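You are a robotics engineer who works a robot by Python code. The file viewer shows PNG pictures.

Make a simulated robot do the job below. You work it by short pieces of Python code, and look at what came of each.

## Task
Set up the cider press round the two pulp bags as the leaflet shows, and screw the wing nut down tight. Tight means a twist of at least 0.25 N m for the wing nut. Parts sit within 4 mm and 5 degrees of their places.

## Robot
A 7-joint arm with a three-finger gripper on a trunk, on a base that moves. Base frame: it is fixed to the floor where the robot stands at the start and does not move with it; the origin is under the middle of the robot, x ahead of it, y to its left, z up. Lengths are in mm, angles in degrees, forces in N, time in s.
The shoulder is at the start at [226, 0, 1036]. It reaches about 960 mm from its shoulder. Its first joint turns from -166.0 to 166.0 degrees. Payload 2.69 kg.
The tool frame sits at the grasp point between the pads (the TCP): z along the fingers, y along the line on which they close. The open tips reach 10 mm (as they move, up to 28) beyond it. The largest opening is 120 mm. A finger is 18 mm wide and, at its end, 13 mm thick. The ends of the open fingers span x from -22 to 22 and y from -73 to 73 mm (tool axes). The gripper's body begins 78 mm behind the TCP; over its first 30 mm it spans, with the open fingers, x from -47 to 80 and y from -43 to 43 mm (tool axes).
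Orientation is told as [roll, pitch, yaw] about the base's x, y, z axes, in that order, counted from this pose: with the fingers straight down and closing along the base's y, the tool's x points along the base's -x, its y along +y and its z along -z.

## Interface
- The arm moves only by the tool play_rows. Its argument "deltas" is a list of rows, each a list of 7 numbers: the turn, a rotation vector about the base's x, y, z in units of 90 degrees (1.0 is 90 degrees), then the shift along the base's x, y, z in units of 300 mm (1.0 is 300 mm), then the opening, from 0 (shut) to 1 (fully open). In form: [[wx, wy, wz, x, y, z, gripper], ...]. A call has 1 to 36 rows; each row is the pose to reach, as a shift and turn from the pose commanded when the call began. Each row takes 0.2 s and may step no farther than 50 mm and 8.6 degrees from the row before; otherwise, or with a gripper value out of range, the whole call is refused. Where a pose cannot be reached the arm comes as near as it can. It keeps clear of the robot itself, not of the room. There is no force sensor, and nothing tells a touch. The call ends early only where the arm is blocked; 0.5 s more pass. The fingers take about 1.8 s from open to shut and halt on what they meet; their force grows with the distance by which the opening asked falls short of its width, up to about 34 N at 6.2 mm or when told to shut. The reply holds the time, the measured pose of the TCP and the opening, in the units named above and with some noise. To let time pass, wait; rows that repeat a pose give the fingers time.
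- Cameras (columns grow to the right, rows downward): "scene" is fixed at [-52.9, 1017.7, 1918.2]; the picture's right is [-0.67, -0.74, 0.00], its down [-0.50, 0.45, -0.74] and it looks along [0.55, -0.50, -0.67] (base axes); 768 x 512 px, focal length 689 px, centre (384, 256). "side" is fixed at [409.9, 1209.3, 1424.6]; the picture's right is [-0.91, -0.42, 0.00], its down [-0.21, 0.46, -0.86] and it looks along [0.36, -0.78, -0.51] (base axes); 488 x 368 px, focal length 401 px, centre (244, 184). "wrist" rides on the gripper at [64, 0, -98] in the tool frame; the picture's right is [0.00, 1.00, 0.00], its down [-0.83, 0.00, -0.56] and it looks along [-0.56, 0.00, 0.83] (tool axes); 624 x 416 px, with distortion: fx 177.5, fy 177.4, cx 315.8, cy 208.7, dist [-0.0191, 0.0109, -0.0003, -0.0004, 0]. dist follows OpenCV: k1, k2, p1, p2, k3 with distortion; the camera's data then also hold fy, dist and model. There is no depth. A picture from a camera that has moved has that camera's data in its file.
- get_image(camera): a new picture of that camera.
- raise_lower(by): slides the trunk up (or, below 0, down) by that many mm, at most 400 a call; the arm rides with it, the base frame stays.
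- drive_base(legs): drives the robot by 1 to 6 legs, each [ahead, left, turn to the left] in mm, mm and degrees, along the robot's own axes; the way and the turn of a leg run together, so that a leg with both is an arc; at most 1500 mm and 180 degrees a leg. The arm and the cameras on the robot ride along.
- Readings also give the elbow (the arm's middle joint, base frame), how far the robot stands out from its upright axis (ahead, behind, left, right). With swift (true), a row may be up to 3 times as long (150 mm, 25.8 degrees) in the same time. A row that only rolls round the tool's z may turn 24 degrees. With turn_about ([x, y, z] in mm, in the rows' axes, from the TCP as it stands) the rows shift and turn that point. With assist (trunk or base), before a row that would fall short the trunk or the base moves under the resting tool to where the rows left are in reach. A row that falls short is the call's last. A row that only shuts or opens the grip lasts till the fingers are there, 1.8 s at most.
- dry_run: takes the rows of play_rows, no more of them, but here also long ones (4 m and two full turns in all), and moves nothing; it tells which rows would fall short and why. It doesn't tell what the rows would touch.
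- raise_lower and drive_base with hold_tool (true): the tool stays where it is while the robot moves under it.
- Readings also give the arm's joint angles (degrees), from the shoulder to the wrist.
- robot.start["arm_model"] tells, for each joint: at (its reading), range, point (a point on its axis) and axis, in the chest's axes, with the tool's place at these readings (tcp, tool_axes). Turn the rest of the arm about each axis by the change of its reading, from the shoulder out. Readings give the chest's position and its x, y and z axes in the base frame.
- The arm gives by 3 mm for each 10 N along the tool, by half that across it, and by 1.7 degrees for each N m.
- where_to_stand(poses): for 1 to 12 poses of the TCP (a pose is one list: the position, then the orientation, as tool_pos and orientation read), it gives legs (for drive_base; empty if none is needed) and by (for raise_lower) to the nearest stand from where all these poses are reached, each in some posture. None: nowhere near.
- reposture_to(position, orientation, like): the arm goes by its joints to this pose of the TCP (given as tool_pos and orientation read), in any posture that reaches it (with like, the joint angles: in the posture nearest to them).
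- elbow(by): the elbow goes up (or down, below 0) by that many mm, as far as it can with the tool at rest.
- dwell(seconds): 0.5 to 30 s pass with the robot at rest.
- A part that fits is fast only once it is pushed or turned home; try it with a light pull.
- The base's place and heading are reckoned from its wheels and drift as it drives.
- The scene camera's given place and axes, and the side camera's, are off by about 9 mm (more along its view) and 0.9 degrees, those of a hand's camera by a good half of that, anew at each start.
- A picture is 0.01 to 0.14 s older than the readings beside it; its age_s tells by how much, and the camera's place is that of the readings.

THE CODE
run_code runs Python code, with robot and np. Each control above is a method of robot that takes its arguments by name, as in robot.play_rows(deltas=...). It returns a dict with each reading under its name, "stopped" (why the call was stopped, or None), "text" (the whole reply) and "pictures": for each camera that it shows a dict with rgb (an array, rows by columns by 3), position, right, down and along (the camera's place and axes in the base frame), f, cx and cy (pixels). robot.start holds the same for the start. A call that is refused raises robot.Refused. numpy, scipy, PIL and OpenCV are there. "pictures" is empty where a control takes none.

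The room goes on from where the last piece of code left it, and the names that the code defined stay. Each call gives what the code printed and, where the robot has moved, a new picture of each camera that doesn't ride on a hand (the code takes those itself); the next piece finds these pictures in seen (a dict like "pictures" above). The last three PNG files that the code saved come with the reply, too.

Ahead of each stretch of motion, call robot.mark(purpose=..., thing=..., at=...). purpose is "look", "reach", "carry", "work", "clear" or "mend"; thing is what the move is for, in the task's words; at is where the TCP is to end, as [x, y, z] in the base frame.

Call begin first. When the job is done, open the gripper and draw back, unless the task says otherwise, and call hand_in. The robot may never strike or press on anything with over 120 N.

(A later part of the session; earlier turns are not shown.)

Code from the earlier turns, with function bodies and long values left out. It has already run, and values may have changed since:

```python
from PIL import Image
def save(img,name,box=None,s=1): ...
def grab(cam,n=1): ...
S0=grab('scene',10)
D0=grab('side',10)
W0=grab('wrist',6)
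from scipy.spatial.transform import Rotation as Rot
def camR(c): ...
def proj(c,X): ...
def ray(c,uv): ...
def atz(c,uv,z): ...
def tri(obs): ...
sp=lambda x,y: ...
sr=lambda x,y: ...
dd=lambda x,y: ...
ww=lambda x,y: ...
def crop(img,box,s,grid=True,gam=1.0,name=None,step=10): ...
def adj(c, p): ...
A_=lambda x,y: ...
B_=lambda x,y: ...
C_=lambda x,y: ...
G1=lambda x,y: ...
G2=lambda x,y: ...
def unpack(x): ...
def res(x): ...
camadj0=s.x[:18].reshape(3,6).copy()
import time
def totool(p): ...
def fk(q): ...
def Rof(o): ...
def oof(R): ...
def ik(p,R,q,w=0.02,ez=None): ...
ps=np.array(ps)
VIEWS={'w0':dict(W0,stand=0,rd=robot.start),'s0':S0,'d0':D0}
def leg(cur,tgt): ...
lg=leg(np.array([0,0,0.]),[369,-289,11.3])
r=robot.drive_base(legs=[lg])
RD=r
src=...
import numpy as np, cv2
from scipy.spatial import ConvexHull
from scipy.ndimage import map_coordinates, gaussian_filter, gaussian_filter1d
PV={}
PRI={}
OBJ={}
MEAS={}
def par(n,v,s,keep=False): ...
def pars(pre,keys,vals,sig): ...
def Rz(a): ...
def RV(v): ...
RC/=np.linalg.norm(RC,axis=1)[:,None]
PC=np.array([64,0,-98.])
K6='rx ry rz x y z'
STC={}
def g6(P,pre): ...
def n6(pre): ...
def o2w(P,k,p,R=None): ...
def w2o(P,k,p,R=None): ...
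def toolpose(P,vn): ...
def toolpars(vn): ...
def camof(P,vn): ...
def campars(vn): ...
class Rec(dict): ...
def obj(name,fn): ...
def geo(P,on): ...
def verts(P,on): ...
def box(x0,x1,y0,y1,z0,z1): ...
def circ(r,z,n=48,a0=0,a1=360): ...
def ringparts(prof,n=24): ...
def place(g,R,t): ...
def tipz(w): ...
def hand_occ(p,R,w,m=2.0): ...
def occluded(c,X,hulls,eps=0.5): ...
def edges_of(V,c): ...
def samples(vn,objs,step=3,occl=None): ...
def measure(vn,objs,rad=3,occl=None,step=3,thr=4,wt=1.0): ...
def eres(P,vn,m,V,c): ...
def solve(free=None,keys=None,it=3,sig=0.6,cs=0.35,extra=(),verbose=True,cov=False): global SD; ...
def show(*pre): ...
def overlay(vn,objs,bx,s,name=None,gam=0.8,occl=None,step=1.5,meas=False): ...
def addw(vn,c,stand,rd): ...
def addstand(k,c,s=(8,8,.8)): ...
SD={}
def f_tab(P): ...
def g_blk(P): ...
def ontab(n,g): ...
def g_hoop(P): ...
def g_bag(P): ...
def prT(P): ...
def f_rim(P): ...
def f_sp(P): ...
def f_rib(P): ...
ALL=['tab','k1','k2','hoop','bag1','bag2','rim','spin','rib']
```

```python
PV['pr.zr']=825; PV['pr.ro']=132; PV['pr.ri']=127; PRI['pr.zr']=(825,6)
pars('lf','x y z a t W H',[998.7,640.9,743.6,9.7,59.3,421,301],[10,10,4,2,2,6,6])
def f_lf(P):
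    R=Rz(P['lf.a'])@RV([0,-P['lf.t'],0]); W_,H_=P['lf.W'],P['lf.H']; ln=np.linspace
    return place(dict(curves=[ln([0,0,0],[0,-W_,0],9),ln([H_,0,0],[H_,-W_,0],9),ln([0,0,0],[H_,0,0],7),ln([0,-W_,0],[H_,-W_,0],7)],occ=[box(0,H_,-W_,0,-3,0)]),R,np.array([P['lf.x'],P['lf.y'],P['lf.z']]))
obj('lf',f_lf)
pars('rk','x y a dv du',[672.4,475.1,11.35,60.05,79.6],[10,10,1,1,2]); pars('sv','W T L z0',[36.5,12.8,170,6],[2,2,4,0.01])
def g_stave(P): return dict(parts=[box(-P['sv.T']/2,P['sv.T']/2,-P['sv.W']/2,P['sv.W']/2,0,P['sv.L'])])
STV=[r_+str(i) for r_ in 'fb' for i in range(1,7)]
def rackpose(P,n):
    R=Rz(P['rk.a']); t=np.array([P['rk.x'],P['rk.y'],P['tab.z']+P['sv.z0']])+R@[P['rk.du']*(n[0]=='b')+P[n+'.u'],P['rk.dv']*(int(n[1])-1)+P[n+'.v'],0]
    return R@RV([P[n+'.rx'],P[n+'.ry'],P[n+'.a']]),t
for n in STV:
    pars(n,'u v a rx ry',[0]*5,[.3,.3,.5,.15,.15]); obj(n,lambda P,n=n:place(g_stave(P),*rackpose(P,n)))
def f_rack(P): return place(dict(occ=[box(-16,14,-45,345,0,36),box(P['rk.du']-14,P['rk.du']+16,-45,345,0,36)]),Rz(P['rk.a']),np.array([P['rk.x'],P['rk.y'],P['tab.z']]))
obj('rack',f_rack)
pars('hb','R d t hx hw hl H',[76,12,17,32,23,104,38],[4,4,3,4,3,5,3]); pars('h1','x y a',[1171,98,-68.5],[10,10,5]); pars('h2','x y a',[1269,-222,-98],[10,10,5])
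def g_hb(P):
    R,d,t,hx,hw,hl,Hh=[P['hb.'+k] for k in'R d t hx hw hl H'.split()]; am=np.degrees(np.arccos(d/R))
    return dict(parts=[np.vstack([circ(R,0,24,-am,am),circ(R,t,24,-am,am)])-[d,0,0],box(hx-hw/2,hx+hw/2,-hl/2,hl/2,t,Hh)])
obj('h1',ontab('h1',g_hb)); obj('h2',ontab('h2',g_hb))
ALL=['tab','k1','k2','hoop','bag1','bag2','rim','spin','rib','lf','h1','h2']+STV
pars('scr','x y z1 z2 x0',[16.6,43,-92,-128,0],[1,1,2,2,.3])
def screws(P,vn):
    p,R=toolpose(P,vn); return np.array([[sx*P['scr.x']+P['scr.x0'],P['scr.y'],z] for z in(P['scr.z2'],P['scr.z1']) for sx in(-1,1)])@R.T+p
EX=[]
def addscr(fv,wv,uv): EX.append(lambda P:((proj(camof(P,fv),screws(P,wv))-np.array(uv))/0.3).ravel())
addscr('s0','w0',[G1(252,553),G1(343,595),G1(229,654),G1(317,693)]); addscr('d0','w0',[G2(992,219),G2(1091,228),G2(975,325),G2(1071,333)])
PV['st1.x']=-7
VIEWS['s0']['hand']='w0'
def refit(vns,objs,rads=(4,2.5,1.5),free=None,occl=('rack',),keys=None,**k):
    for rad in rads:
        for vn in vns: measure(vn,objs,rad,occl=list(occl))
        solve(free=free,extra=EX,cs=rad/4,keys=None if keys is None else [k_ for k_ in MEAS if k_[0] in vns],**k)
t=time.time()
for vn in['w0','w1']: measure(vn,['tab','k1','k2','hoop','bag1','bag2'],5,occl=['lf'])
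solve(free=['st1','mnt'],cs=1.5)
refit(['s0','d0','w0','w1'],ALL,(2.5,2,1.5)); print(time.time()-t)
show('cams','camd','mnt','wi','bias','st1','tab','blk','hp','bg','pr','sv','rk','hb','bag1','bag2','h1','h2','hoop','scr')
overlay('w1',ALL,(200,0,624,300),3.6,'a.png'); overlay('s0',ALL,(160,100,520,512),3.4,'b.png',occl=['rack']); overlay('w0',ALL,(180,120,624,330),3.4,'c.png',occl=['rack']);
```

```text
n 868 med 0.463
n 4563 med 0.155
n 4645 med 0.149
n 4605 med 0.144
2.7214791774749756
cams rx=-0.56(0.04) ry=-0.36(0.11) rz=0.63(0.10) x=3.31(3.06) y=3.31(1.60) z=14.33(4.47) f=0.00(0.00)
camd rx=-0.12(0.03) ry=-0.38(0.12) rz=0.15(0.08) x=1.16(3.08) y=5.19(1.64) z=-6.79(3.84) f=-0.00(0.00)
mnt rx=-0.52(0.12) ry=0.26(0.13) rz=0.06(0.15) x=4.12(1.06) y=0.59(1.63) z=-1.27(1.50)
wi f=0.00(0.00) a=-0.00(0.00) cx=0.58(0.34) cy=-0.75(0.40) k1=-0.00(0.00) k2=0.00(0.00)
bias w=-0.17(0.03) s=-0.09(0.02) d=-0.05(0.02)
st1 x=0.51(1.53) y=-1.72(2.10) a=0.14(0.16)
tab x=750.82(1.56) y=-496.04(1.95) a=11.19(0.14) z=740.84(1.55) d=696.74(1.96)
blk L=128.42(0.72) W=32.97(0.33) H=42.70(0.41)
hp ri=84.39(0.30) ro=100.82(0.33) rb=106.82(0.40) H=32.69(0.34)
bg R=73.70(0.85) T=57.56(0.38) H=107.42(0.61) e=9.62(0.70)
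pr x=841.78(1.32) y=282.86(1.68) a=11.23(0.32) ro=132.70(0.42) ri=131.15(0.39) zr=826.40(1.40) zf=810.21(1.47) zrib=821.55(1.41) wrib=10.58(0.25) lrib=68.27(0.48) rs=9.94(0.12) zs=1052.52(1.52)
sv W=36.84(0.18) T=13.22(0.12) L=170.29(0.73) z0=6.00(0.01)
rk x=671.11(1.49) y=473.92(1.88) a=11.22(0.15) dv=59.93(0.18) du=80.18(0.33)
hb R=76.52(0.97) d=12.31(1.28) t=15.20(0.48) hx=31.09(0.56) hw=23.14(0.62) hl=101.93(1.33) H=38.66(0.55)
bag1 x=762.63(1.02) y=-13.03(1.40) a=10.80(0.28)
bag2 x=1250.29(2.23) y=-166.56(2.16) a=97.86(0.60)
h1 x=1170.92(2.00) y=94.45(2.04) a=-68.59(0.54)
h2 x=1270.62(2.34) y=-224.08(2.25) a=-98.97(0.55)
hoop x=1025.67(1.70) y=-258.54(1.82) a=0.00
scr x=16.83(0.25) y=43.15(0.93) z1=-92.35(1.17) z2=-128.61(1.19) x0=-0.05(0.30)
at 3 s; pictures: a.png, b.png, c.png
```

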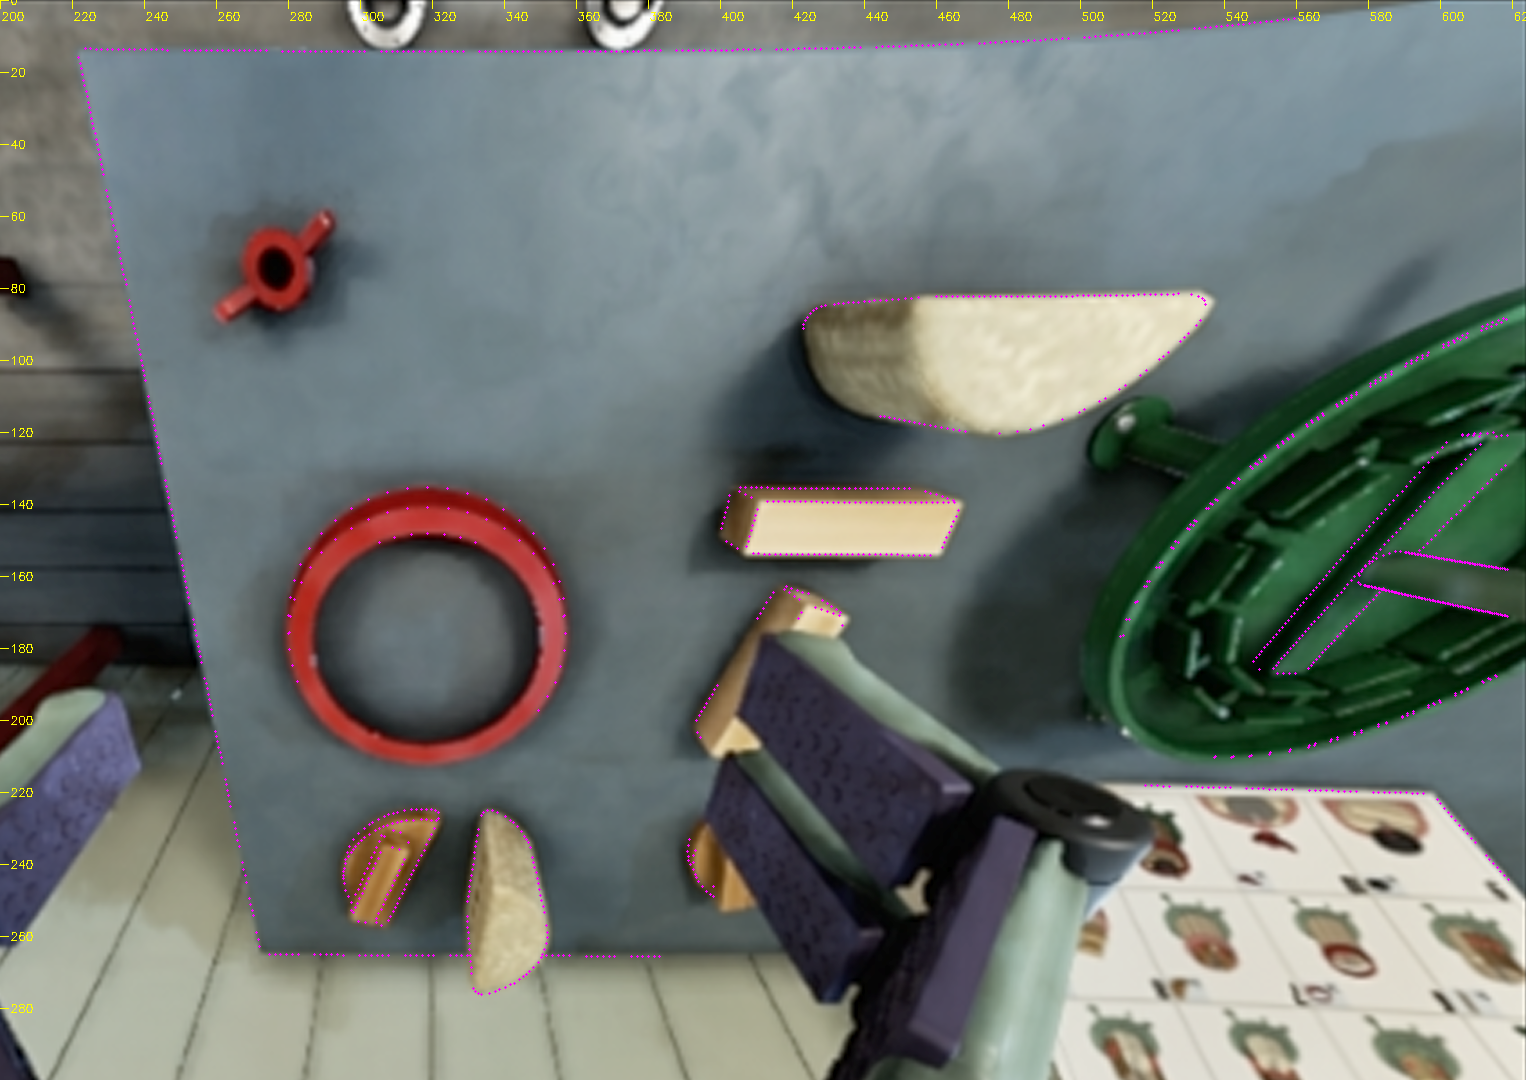

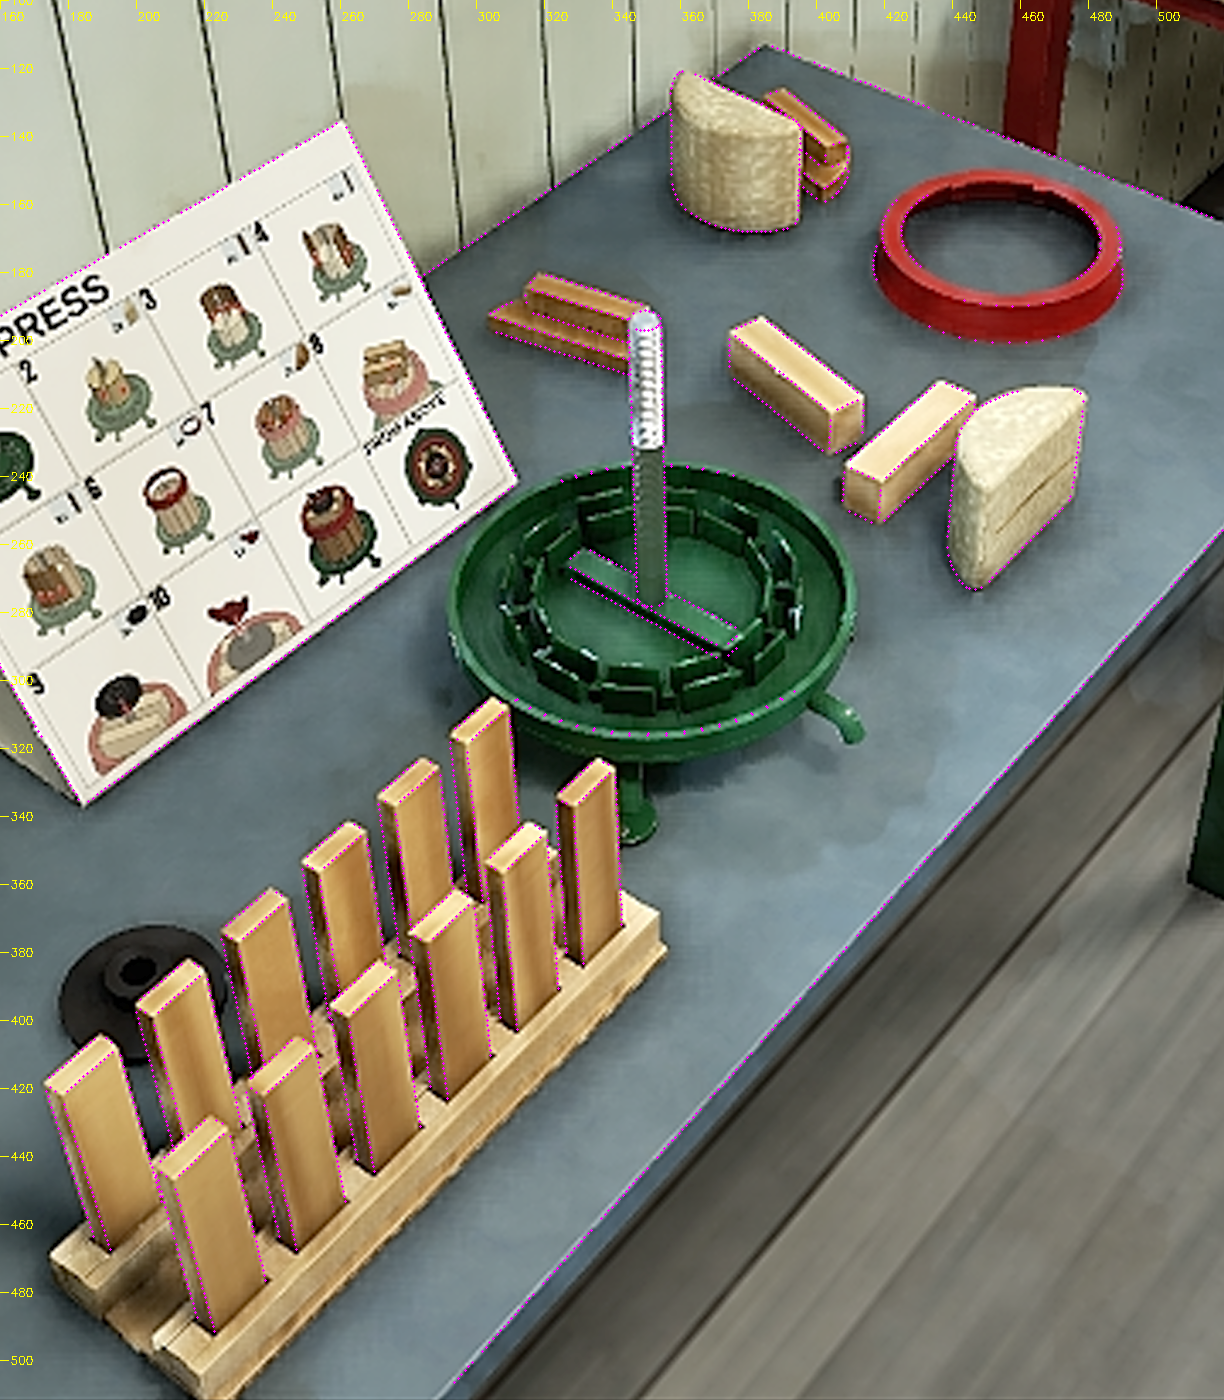

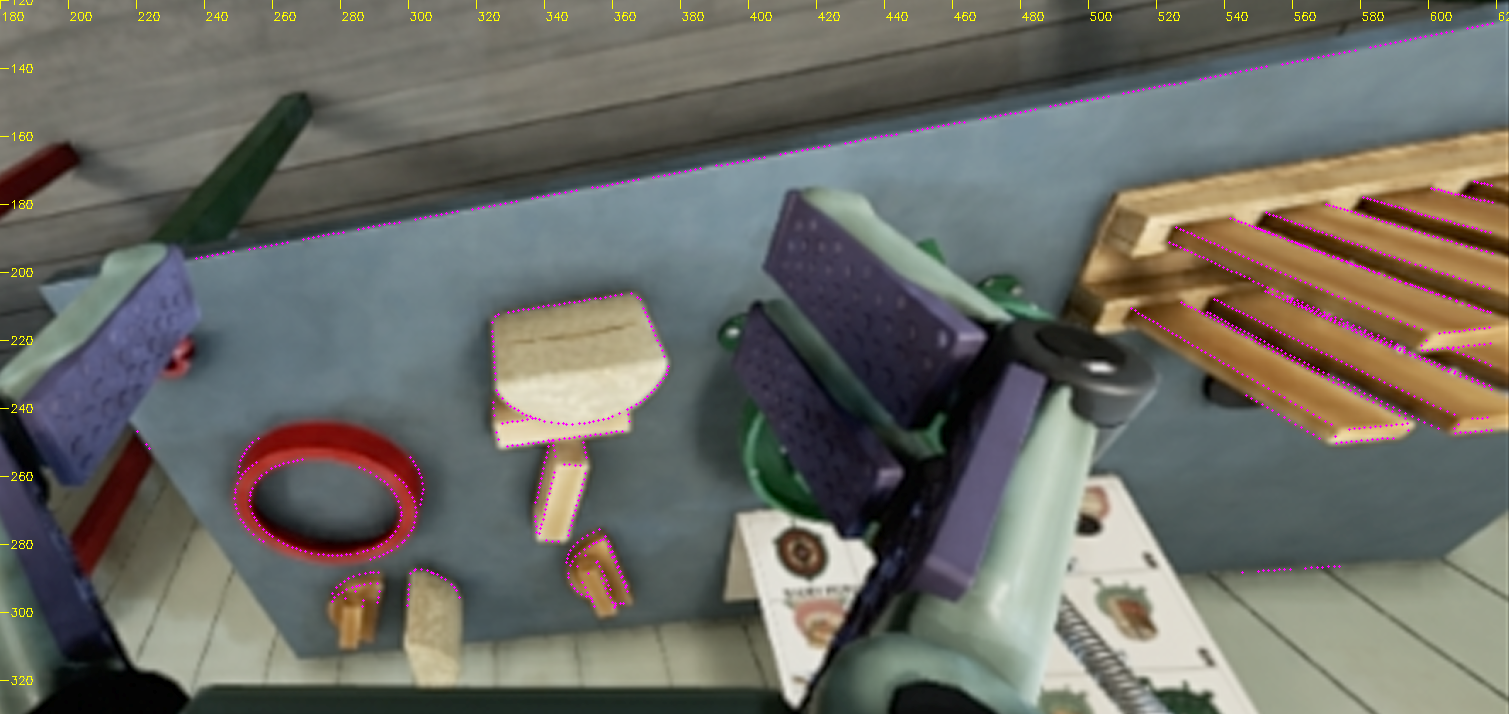

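```python
src2=r'''
def plan(start,wps,smooth=1.6):
    # waypoint: dict(p,o,g,v) ; returns rows of [x,y,z,r,p,y,g]
    K=[np.array(start,float)]; T=[0.]
    for w in wps:
        a=K[-1]; b=np.r_[w.get('p',a[:3]),w.get('o',a[3:6]),w.get('g',a[6])].astype(float)
        n=max(np.linalg.norm(b[:3]-a[:3])/w.get('v',46),np.linalg.norm(b[3:6]-a[3:6])/w.get('w',8.2),abs(b[6]-a[6])/12.5,w.get('n',0),1e-3)
        K.append(b); T.append(T[-1]+n)
    K=np.array(K); T=np.array(T); N=int(np.ceil(T[-1]+smooth-1e-6)); sc=(N-smooth)/T[-1]; T=T*sc
    out=[]
    for i in range(1,N+1):
        ts=i-np.linspace(0,smooth,41); out.append([np.interp(ts,T,K[:,j]).mean() for j in range(7)])
    out=np.array(out); out[-1]=K[-1]; return out
def torows(start,path):
    R0=Rof(start[3:6]); rows=[]; prev=np.zeros(3)
    for q in path:
        rv=Rot.from_matrix(Rof(q[3:6])@R0.T).as_rotvec(); a=np.linalg.norm(rv)
        if a>1e-6:
            alt=rv*(a-2*np.pi)/a
            if np.linalg.norm(alt-prev)<np.linalg.norm(rv-prev): rv=alt
        prev=rv
        rows.append([float(x) for x in np.r_[rv/(np.pi/2),(q[:3]-start[:3])/300,np.clip(q[6]/120,0,1)]])
    return rows
def run(path,dry=False,quiet=False):
    global CMD,RD
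    n=len(path); k=int(np.ceil(n/36)); ok=True
    if dry:
        idx=np.unique(np.linspace(0,n-1,min(n,36)).round().astype(int))
        return robot.dry_run(deltas=torows(CMD,path[idx]))['text']
    for ch in np.array_split(path,k):
        r=robot.play_rows(deltas=torows(CMD,ch)); RD=r; CMD=ch[-1].copy()
        e=np.array(r['tool_pos'])-CMD[:3]; er=np.degrees(Rot.from_matrix(Rof(r['orientation'])@Rof(CMD[3:6]).T).as_rotvec())
        LOG.append((STAND,CMD.copy(),e,er,r['joint angles'],r['width']))
        if not quiet: print('t',r['clock'],'cmd',CMD.round(1),'err',e.round(1),er.round(2),'w',r['width'],'q',r['joint angles'],'ch',r['chest position'][2])
        if r['stopped'] or 'short' in r['text']:
            print('STOPPED',r['stopped'],r['text']); raise RuntimeError('stopped')
    return r
def go(wps,smooth=1.6,check=True,dry=False,quiet=False):
    path=plan(CMD,wps,smooth)
    if check or dry:
        t=run(path,True)
        if dry: print(len(path),'rows',t); return
        if 'every row is in reach' not in t: print(t); raise RuntimeError('reach')
    return run(path,quiet=quiet)
def grip(w): q=CMD.copy(); q[6]=w; return run(np.array([q]))
def snap(vn,n=8,fixed=False):
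    d=addw(vn,grab('wrist',n),STAND,RD); VIEWS[vn]['cmd']=CMD.copy()
    if fixed:
        VIEWS['s'+vn[1:]]=dict(grab('scene',3),hand=vn); VIEWS['d'+vn[1:]]=dict(grab('side',3),hand=vn)
    return d
def tgt(p,R,yawref):
    # world pose -> odometry pose, yaw unwrapped near yawref
    p2,R2=w2o(PV,STAND,p,R); o=oof(R2); o[2]+=360*np.round((yawref-o[2])/360); return dict(p=p2,o=o)
def ptf(u,v,z): R,t=prT(PV); return R@[u,v,z]+t
'''
open('lib2.py','w').write(src2); exec(src2)
LOG=[]; STAND=1
CMD=np.r_[VIEWS['w1']['tp'],0,0,11.2,120.]
def bagT(n): return Rz(PV[n+'.a']),np.array([PV[n+'.x'],PV[n+'.y'],PV['tab.z']])
Rb,tb=bagT('bag1'); pg=Rb@[PV['bg.T']/2,0,PV['bg.H']]+tb; print(pg)
w=tgt(pg+[0,0,62],Rof([0,0,PV['bag1.a']-90]),-80); print(w)
robot.mark(purpose='reach',thing='pulp bag',at=list(map(float,pg)))
go([dict(w,g=88)])
print(snap('w2',fixed=True))
overlay('w2',ALL,(0,0,624,330),2.5,'a.png',occl=['rack']);
```

```text
[790.9   -7.63 848.26]
{'p': array([791.06,  -6.93, 910.26]), 'o': array([  0.  ,   0.  , -79.33])}
t 6.7 cmd [791.1  -6.9 910.3   0.    0.  -79.3  88. ] err [ 3.9 -1.  -1.5] [-0.08 -0.12 -0.27] w 88.5 q [34.7, 108.1, -76.0, 136.8, -67.6, 86.2, 14.1] ch 1035.8
(array([-0.9 ,  0.58,  1.54]), array([0.06, 0.01, 0.33]))
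at 7 s; pictures: scene, side, a.png
```

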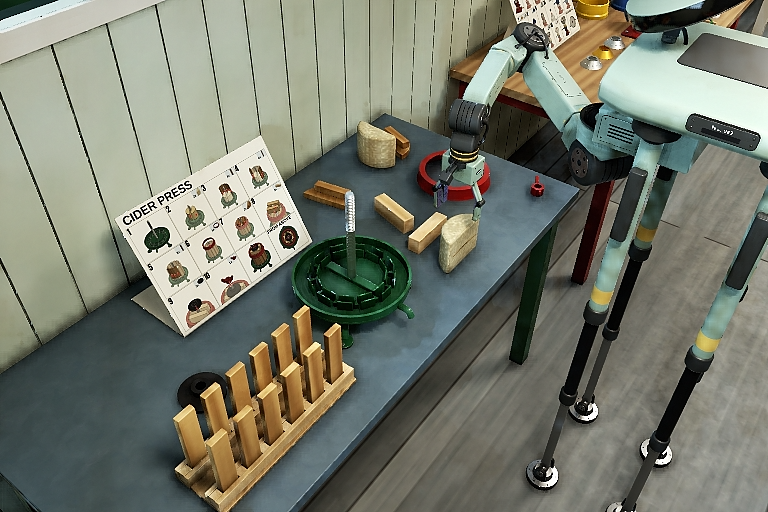

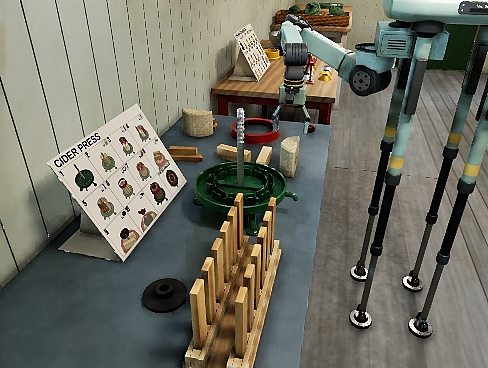

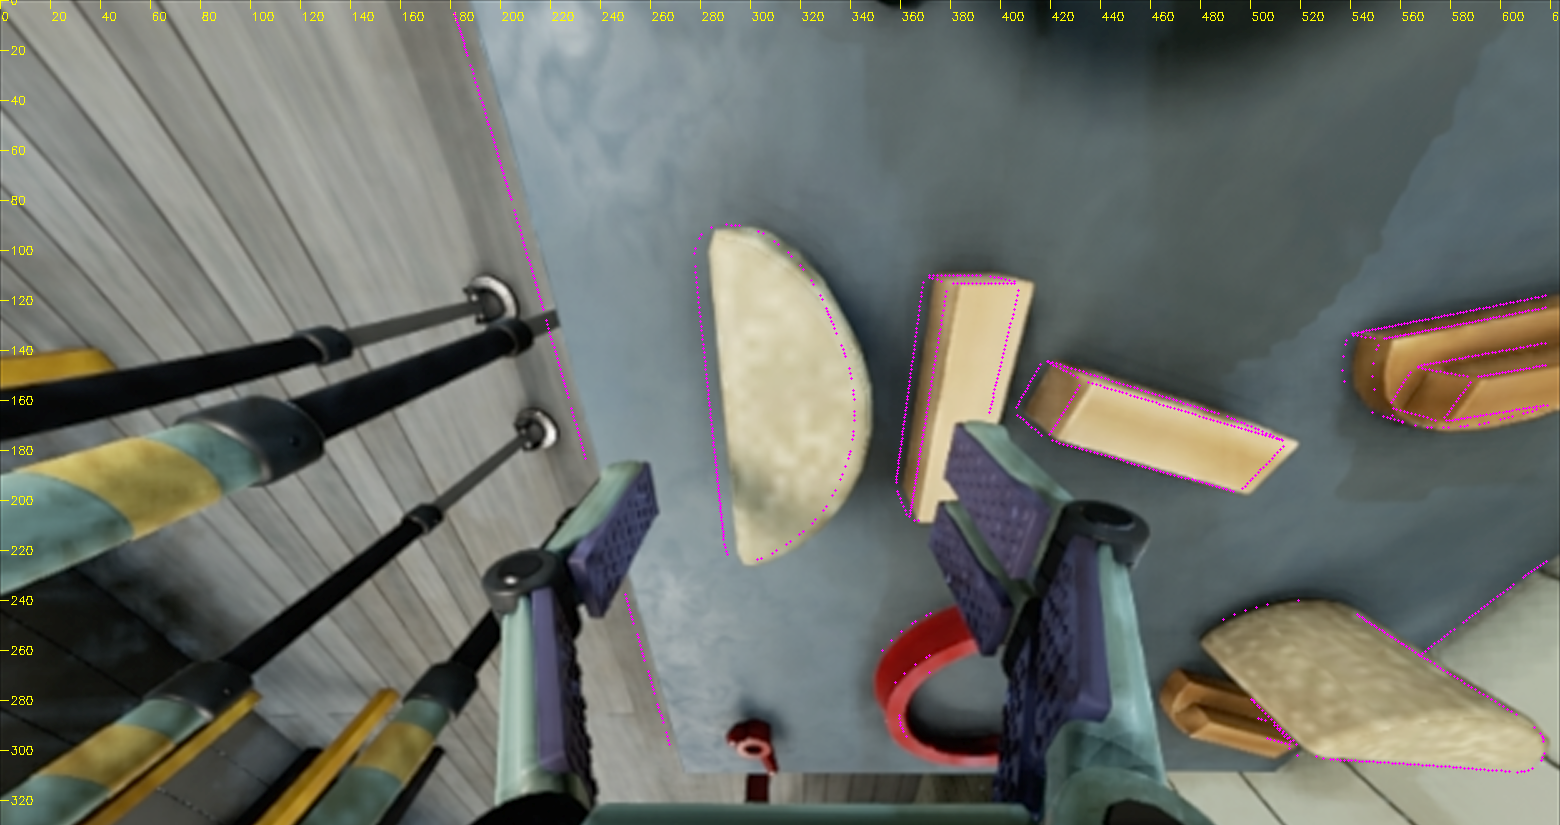

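```python
VIEWS['w2']['mask']=[(0,0,0,0)]
PV['st1.x']-=4; PV['mnt.x']-=3
for rad in(7,4):
    measure('w2',['tab','k1','k2','bag1','hoop'],rad,occl=['bag2','h1']); solve(free=['st1','mnt','w'],cs=rad/3)
    solve(extra=EX,cs=rad/3)
refit(['s0','d0','w0','w1','w2'],ALL,(2.5,2,1.5))
show('cams','camd','mnt','wi','bias','st1','w0','w1','w2','tab','blk','hp','bg','pr','sv','rk','hb','bag1','bag2','h1','h2','hoop','scr')
overlay('w2',ALL,(160,0,624,330),3.3,'a.png',occl=['rack']);
def hcrop(fv,wv,s=8,r=35):
    c=camof(PV,fv); u=proj(c,screws(PV,wv)); m=u.mean(0).round().astype(int); bx=(m[0]-r,m[1]-r+10,m[0]+r,m[1]+r+20)
    im=crop(VIEWS[fv]['rgb'],bx,s)
    for q in u: cv2.circle(im,(int((q[0]-bx[0])*s),int((q[1]-bx[1])*s)),2,(255,0,255),-1)
    return im,bx
a,bx1=hcrop('s1','w1'); b,bx2=hcrop('d1','w1'); save(np.hstack([a,b]),'b.png'); print(bx1,bx2)
```

```text
n 5016 med 0.157
n 5016 med 0.168
n 5011 med 0.165
n 5011 med 0.164
n 5234 med 0.165
n 5222 med 0.156
n 5201 med 0.146
cams rx=-0.53(0.04) ry=-0.39(0.10) rz=0.64(0.09) x=2.14(2.94) y=2.28(1.48) z=13.73(4.06) f=-0.00(0.00)
camd rx=-0.09(0.03) ry=-0.41(0.12) rz=0.15(0.08) x=-0.03(2.92) y=4.91(1.49) z=-7.71(3.35) f=-0.00(0.00)
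mnt rx=-0.26(0.10) ry=0.46(0.12) rz=0.05(0.14) x=3.88(0.87) y=-2.41(0.97) z=-1.88(1.34)
wi f=0.00(0.00) a=-0.00(0.00) cx=-0.15(0.25) cy=-0.00(0.34) k1=-0.00(0.00) k2=0.00(0.00)
bias w=-0.12(0.03) s=-0.07(0.02) d=-0.02(0.02)
st1 x=-1.03(1.31) y=-4.13(1.68) a=0.29(0.14)
w0 rx=0.08(0.08) ry=0.05(0.08) rz=0.02(0.11) x=-0.00(0.59) y=0.14(0.59) z=0.12(0.49)
w1 rx=0.02(0.08) ry=0.02(0.08) rz=-0.11(0.09) x=0.31(0.57) y=0.01(0.56) z=-0.61(0.48)
w2 rx=-0.02(0.09) ry=0.13(0.08) rz=0.06(0.08) x=-0.32(0.57) y=-0.04(0.56) z=0.72(0.50)
tab x=751.60(1.51) y=-499.31(1.59) a=11.17(0.14) z=739.41(1.40) d=698.37(1.67)
blk L=129.72(0.50) W=33.57(0.18) H=42.59(0.31)
hp ri=84.60(0.26) ro=101.26(0.29) rb=107.11(0.35) H=32.53(0.30)
bg R=72.97(0.56) T=58.66(0.27) H=107.01(0.47) e=9.06(0.50)
pr x=842.24(1.15) y=282.91(1.25) a=11.29(0.30) ro=134.25(0.35) ri=133.93(0.35) zr=824.19(1.31) zf=809.76(1.36) zrib=820.33(1.32) wrib=10.73(0.23) lrib=68.39(0.48) rs=9.95(0.12) zs=1048.85(1.27)
sv W=37.04(0.17) T=13.26(0.12) L=171.45(0.64) z0=6.00(0.01)
rk x=671.82(1.36) y=474.00(1.45) a=11.22(0.15) dv=60.08(0.16) du=80.33(0.32)
hb R=76.23(0.66) d=10.90(0.74) t=15.34(0.30) hx=32.24(0.32) hw=23.17(0.40) hl=103.28(1.01) H=38.06(0.39)
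bag1 x=762.78(0.89) y=-15.67(1.00) a=11.48(0.20)
bag2 x=1253.39(1.91) y=-168.58(1.82) a=97.84(0.52)
h1 x=1173.78(1.68) y=93.90(1.65) a=-68.60(0.30)
h2 x=1273.05(2.00) y=-225.77(1.91) a=-98.76(0.55)
hoop x=1027.18(1.49) y=-261.20(1.48) a=0.00
scr x=16.85(0.25) y=42.56(0.83) z1=-92.77(1.17) z2=-129.11(1.18) x0=-0.10(0.29)
(np.int64(473), np.int64(14), np.int64(543), np.int64(94)) (np.int64(256), np.int64(-7), np.int64(326), np.int64(73))
at 7 s; pictures: a.png, b.png
```

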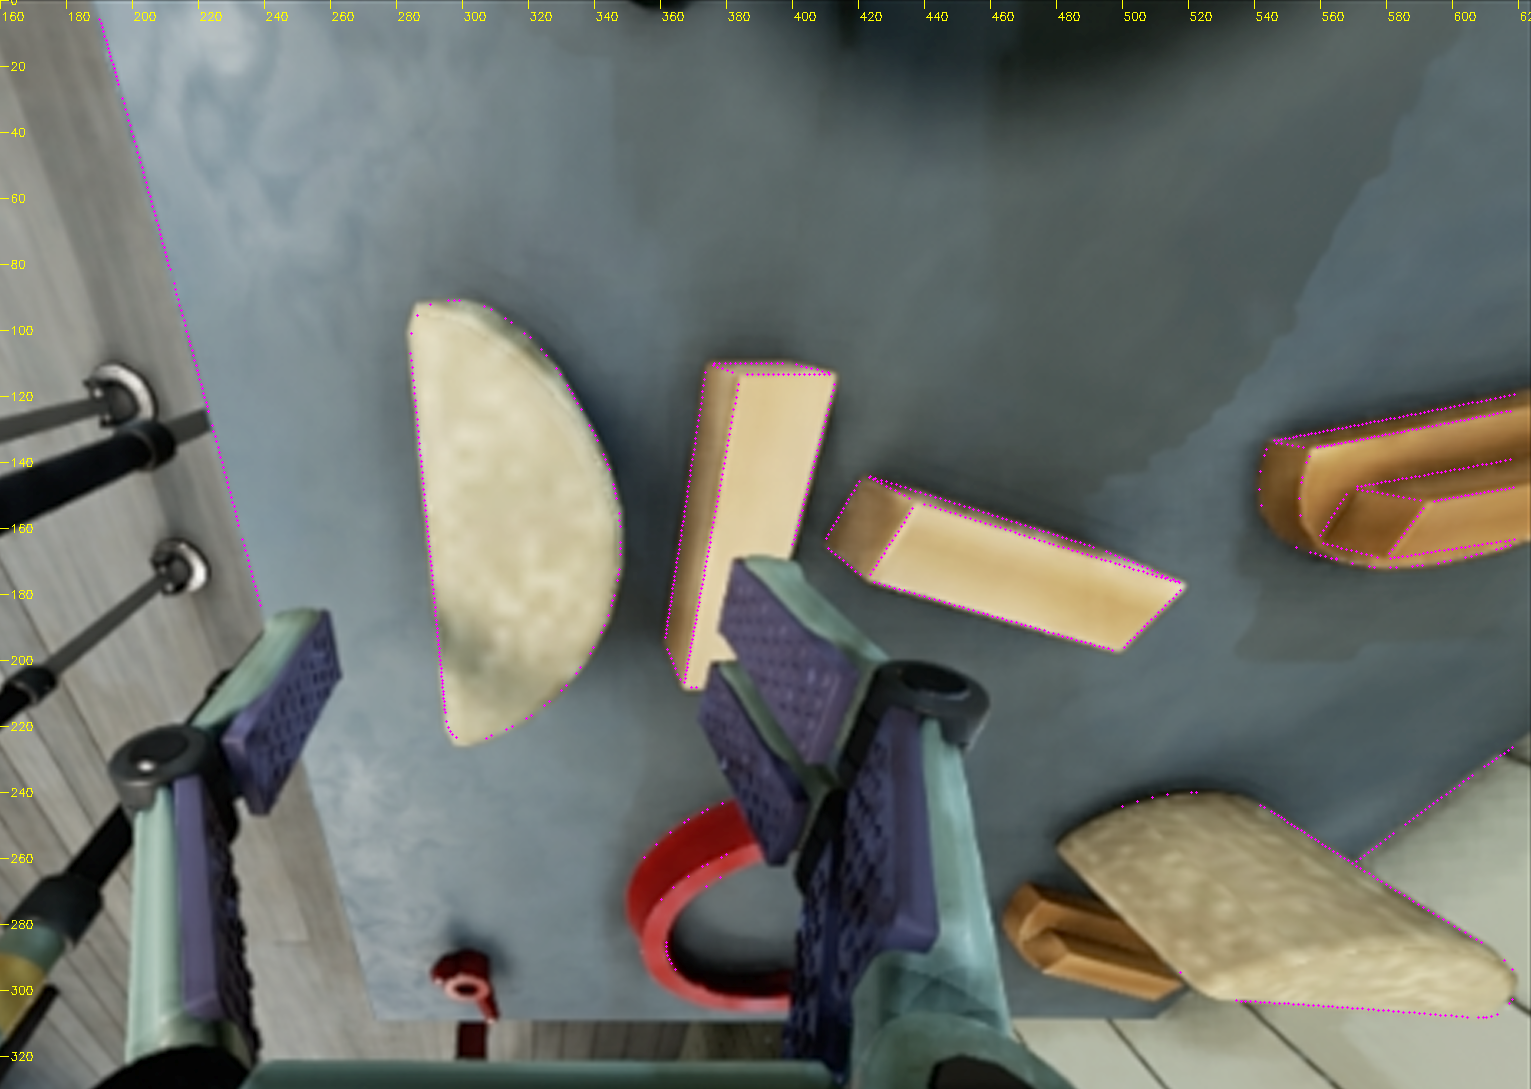

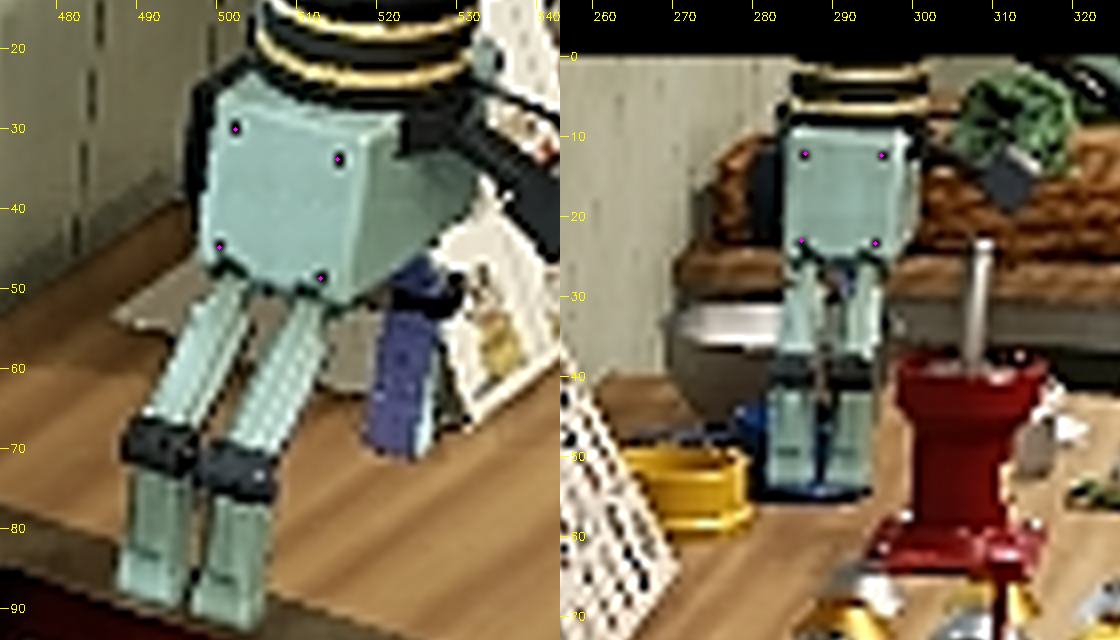

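```python
def q1(bx,x,y,s=8): return (bx[0]+x/s,bx[1]+y/s)
addscr('s1','w1',[q1(bx1,235.5,128),q1(bx1,339,159),q1(bx1,219,246),q1(bx1,321,278)]); addscr('d1','w1',[q1(bx2,805-560,153),q1(bx2,882-560,155),q1(bx2,801-560,242),q1(bx2,875-560,243)])
av=((VIEWS['w0']['rgb'].astype(float)+VIEWS['w1']['rgb'])/2).astype(np.uint8)
a=crop(VIEWS['w1']['rgb'],(170,165,250,295),8,gam=.7); b=crop(VIEWS['w1']['rgb'],(385,165,495,295),8,gam=.7); save(np.hstack([a,b]),'a.png')
a=crop(VIEWS['w2']['rgb'],(195,160,275,290),8,gam=.7); b=crop(VIEWS['w2']['rgb'],(360,160,470,290),8,gam=.7); save(np.hstack([a,b]),'b.png')
```

```text
at 7 s; pictures: a.png, b.png
```

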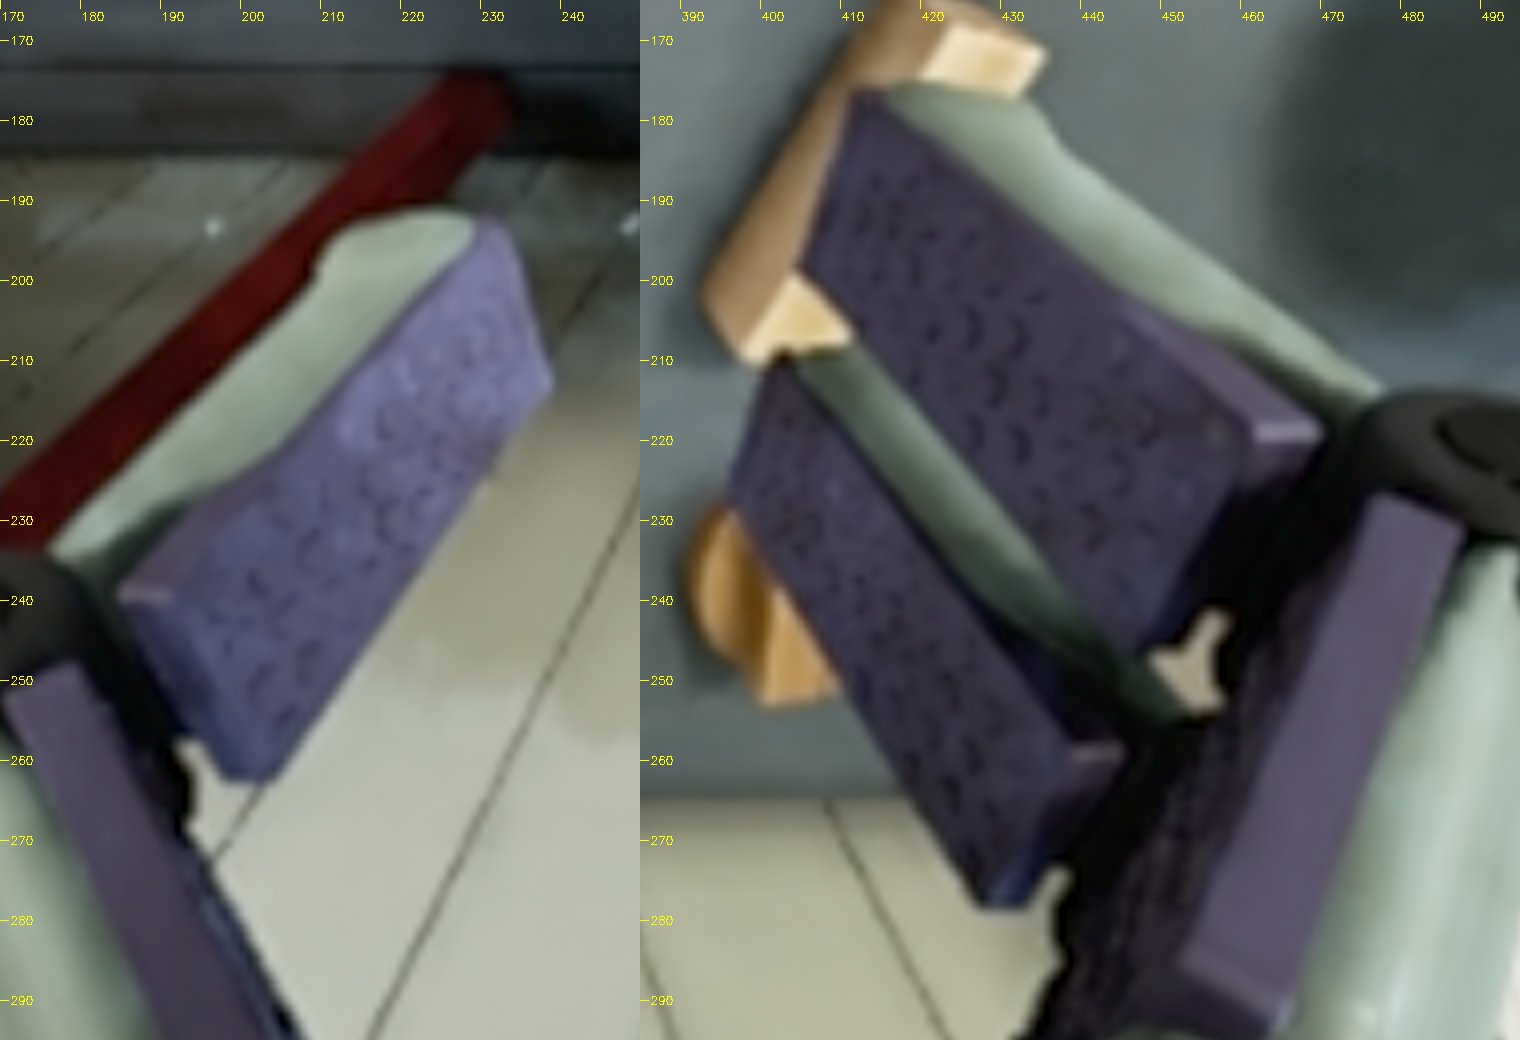

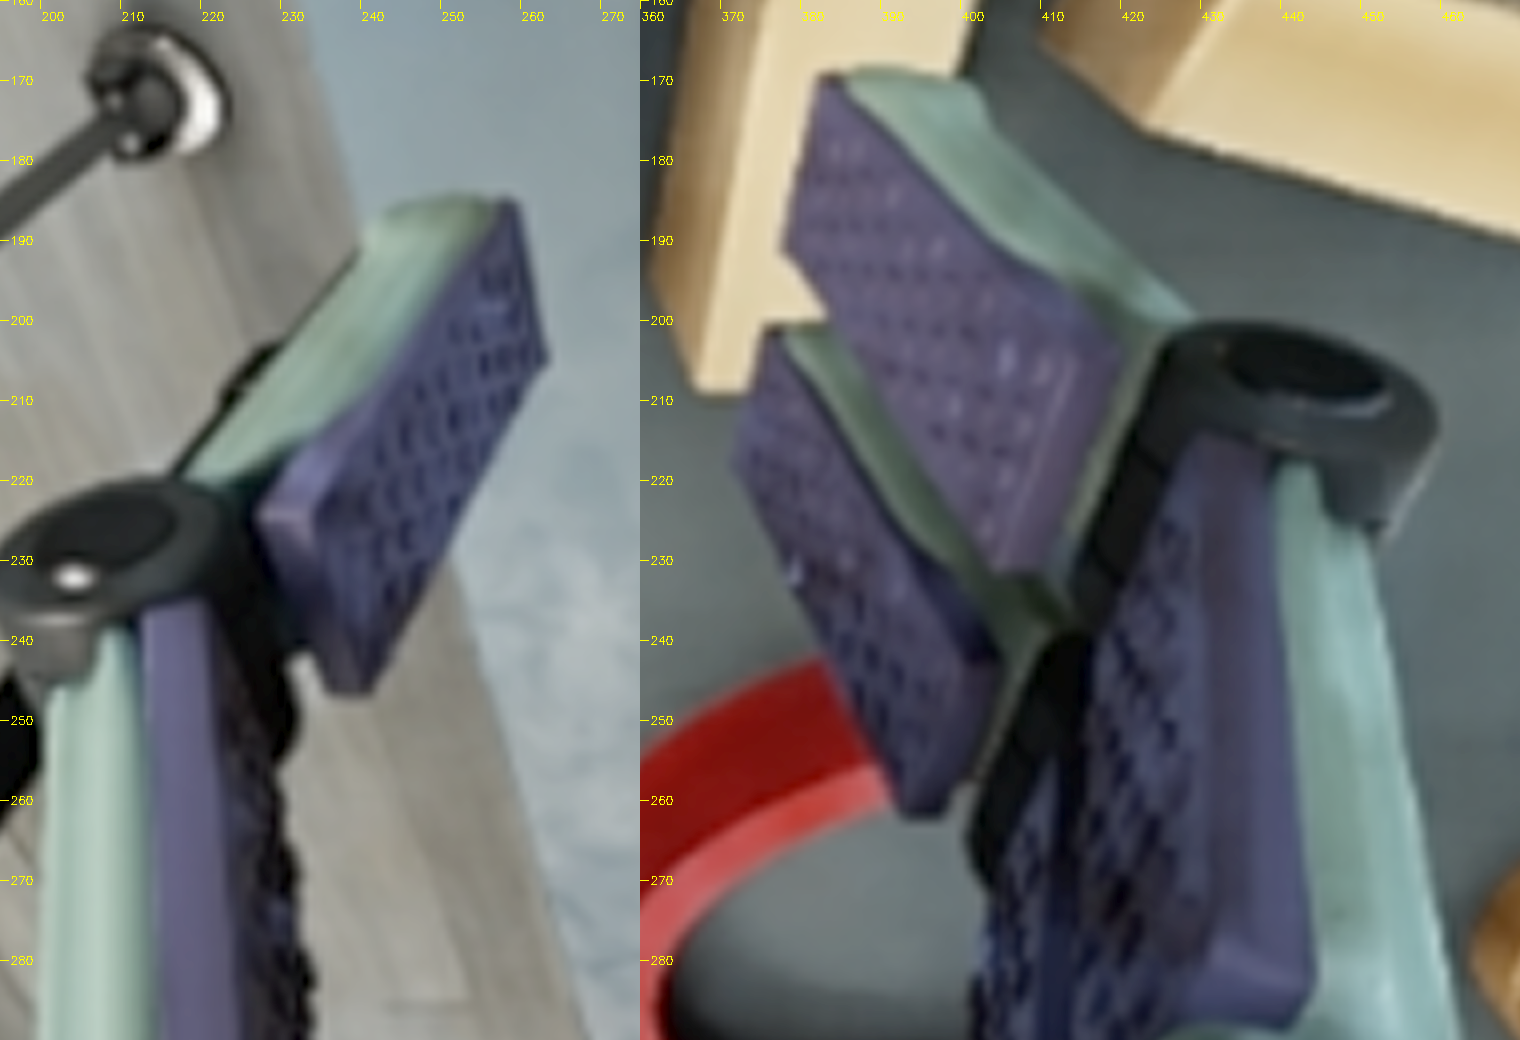

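```python
def toolcam(P):
    m=g6(P,'mnt'); Rc=RV(m[:3])@RC
    return dict(position=PC+m[3:],right=Rc[0],down=Rc[1],along=Rc[2],f=177.5*(1+P['wi.f']),fy=177.4*(1+P['wi.f']+P['wi.a']),cx=315.8+P['wi.cx'],cy=208.7+P['wi.cy'],dist=[-0.0191+P['wi.k1'],0.0109+P['wi.k2'],-0.0003,-0.0004,0])
def aty(c,uv,y): d=ray(c,uv); return c['position']+d*(y-c['position'][1])/d[1]
tc=toolcam(PV)
L1=lambda x,y:(170+x/8,165+y/8); R1=lambda x,y:(385+(x-640)/8,165+y/8); L2=lambda x,y:(195+x/8,160+y/8); R2=lambda x,y:(360+(x-640)/8,160+y/8)
PAD={'w1':(119.8,[L1(508,220),L1(556,387),L1(172,597),L1(270,785)],[R1(850,87),R1(800,268),R1(765,355),R1(727,497),R1(1252,432),R1(1065,752),R1(980,910)]),
'w2':(88.5,[L2(518,197),L2(550,360),L2(315,515),L2(372,697)],[R2(818,72),R2(781,250),R2(762,324),R2(731,465),R2(1072,360),R2(903,820)])}
for k,(w,l,r) in PAD.items():
    print(k,tipz(w)); print(np.array([aty(tc,u,-w/2) for u in l])); print(np.array([aty(tc,u,w/2) for u in r]))
```

```text
w1 9.947467146420166
[[  9.94 -59.9    7.32]
 [ -7.5  -59.9    7.15]
 [ 11.56 -59.9  -40.88]
 [ -4.52 -59.9  -41.04]]
[[ 21.02  59.9    9.96]
 [  4.28  59.9    8.94]
 [ -5.83  59.9   10.17]
 [-21.95  59.9    9.  ]
 [ 21.93  59.9  -38.72]
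 [ -4.09  59.9  -38.34]
 [-20.25  59.9  -38.64]]
w2 21.455004442989242
[[ 11.02 -44.25  17.34]
 [ -6.64 -44.25  17.39]
 [ 11.81 -44.25 -29.95]
 [ -4.   -44.25 -30.31]]
[[ 21.18  44.25  21.84]
 [  3.26  44.25  21.71]
 [ -5.57  44.25  22.57]
 [-23.42  44.25  22.89]
 [ 22.09  44.25 -27.73]
 [-20.08  44.25 -27.34]]
at 7 s; pictures: none, as the robot has not moved
```

```python
pars('pad','h L zw1 zw2',[8.6,48,10,21.4],[.5,1,.6,1.5])
def padres(P):
    tc=toolcam(P); h=P['pad.h']; out=[]
    for k,(w,l,r) in PAD.items():
        z=P['pad.z'+k]; w=w/2+P['pad.dw']
        pts=np.array([[h,-w,z],[-h,-w,z],[13+h,w,z],[13-h,w,z],[-13+h,w,z],[-13-h,w,z],[h,-w,z-P['pad.L']],[13+h,w,z-P['pad.L']]])
        out.append(((proj(tc,pts)-np.array(l[:2]+r[:4]+[l[2],r[4]]))/np.array([.4]*6+[1.2]*2)[:,None]).ravel())
    return np.concatenate(out)
par('pad.dw',0,.5); EX.append(padres)
solve(extra=EX,cs=.4); refit(['s0','d0','w0','w1','w2'],ALL,(1.5,))
show('mnt','wi','st1','w0','w1','w2','pad','tab','bg','pr','bag1'); print(padres(PV))
for vn in('w1','w2'):
    v=VIEWS[vn]; print(vn,v['tp']+g6(PV,vn)[3:],v.get('cmd'))
```

```text
n 5201 med 0.146
n 5219 med 0.144
mnt rx=-0.27(0.09) ry=0.43(0.10) rz=0.17(0.07) x=3.55(0.39) y=-1.54(0.26) z=-0.69(0.74)
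wi f=0.00(0.00) a=-0.00(0.00) cx=0.02(0.24) cy=0.02(0.30) k1=-0.00(0.00) k2=0.00(0.00)
st1 x=-1.40(1.07) y=-3.75(1.31) a=0.29(0.12)
w0 rx=0.10(0.07) ry=0.03(0.07) rz=-0.03(0.10) x=0.04(0.59) y=0.12(0.58) z=-0.01(0.44)
w1 rx=0.04(0.07) ry=-0.00(0.07) rz=-0.16(0.08) x=0.78(0.51) y=-0.04(0.53) z=-0.62(0.43)
w2 rx=-0.04(0.08) ry=0.09(0.07) rz=0.02(0.08) x=-0.79(0.51) y=0.02(0.53) z=0.93(0.47)
pad h=8.75(0.10) L=47.91(0.42) zw1=9.72(0.51) zw2=21.41(0.58) dw=0.15(0.26)
tab x=752.17(1.22) y=-498.64(1.27) a=11.25(0.11) z=738.73(0.95) d=697.83(1.46)
bg R=72.63(0.54) T=58.59(0.25) H=106.84(0.44) e=8.66(0.50)
pr x=841.57(1.08) y=283.26(1.17) a=11.33(0.29) ro=134.25(0.31) ri=134.15(0.31) zr=823.50(0.87) zf=809.07(0.94) zrib=819.56(0.89) wrib=10.73(0.23) lrib=68.39(0.48) rs=9.95(0.12) zs=1047.92(1.00)
bag1 x=762.73(0.84) y=-15.22(0.91) a=11.48(0.18)
[-0.79  0.39 -0.75 -0.42  0.93 -0.89 -1.65  0.42  1.37 -1.71 -1.44  0.14  1.51  1.2  -0.5   0.83  0.7   1.51  0.2  -0.19  0.05 -0.37 -0.05 -1.07  0.76 -0.2
  0.87  0.34  0.95  1.04 -1.3   0.2 ]
w1 [ 901.3 -287.2 1104.9] None
w2 [793.76  -7.59 910.5 ] [791.06  -6.93 910.26   0.     0.   -79.33  88.  ]
at 7 s; pictures: none, as the robot has not moved
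```

```python
OFF=np.array([2.3,-0.6,0.])
def tg(p,R,yawref=None,**k):
    w=tgt(p,R,CMD[5] if yawref is None else yawref); w['p']=w['p']-OFF; w.update(k); return w
Rb,tb=bagT('bag1'); pg=Rb@[PV['bg.T']/2,0,PV['bg.H']-3]+tb
w=tg(pg,Rof([0,0,PV['bag1.a']-90]),g=76,v=35); print(w)
go([w]); grip(0)
print(snap('w3'))
overlay('w3',ALL,(100,0,624,330),2.9,'a.png',occl=['rack']);
```

```text
{'p': array([791.96,  -7.19, 842.58]), 'o': array([  0.  ,   0.  , -78.81]), 'g': 76, 'v': 35}
t 8.4 cmd [792.   -7.2 842.6   0.    0.  -78.8  76. ] err [ 2.6 -1.8  0.6] [-0.29 -0.06 -0.19] w 76.2 q [33.0, 104.8, -87.2, 139.5, -78.1, 80.8, 16.1] ch 1035.9
t 9.4 cmd [792.   -7.2 842.6   0.    0.  -78.8   0. ] err [ 3.1 -1.7  1.1] [-0.14 -0.33 -0.19] w 58.5 q [33.0, 105.0, -87.1, 139.7, -78.2, 80.8, 16.3] ch 1035.8
(array([-2.45, -0.71,  0.01]), array([0.01, 0.03, 0.19]))
at 9 s; pictures: scene, side, a.png
```

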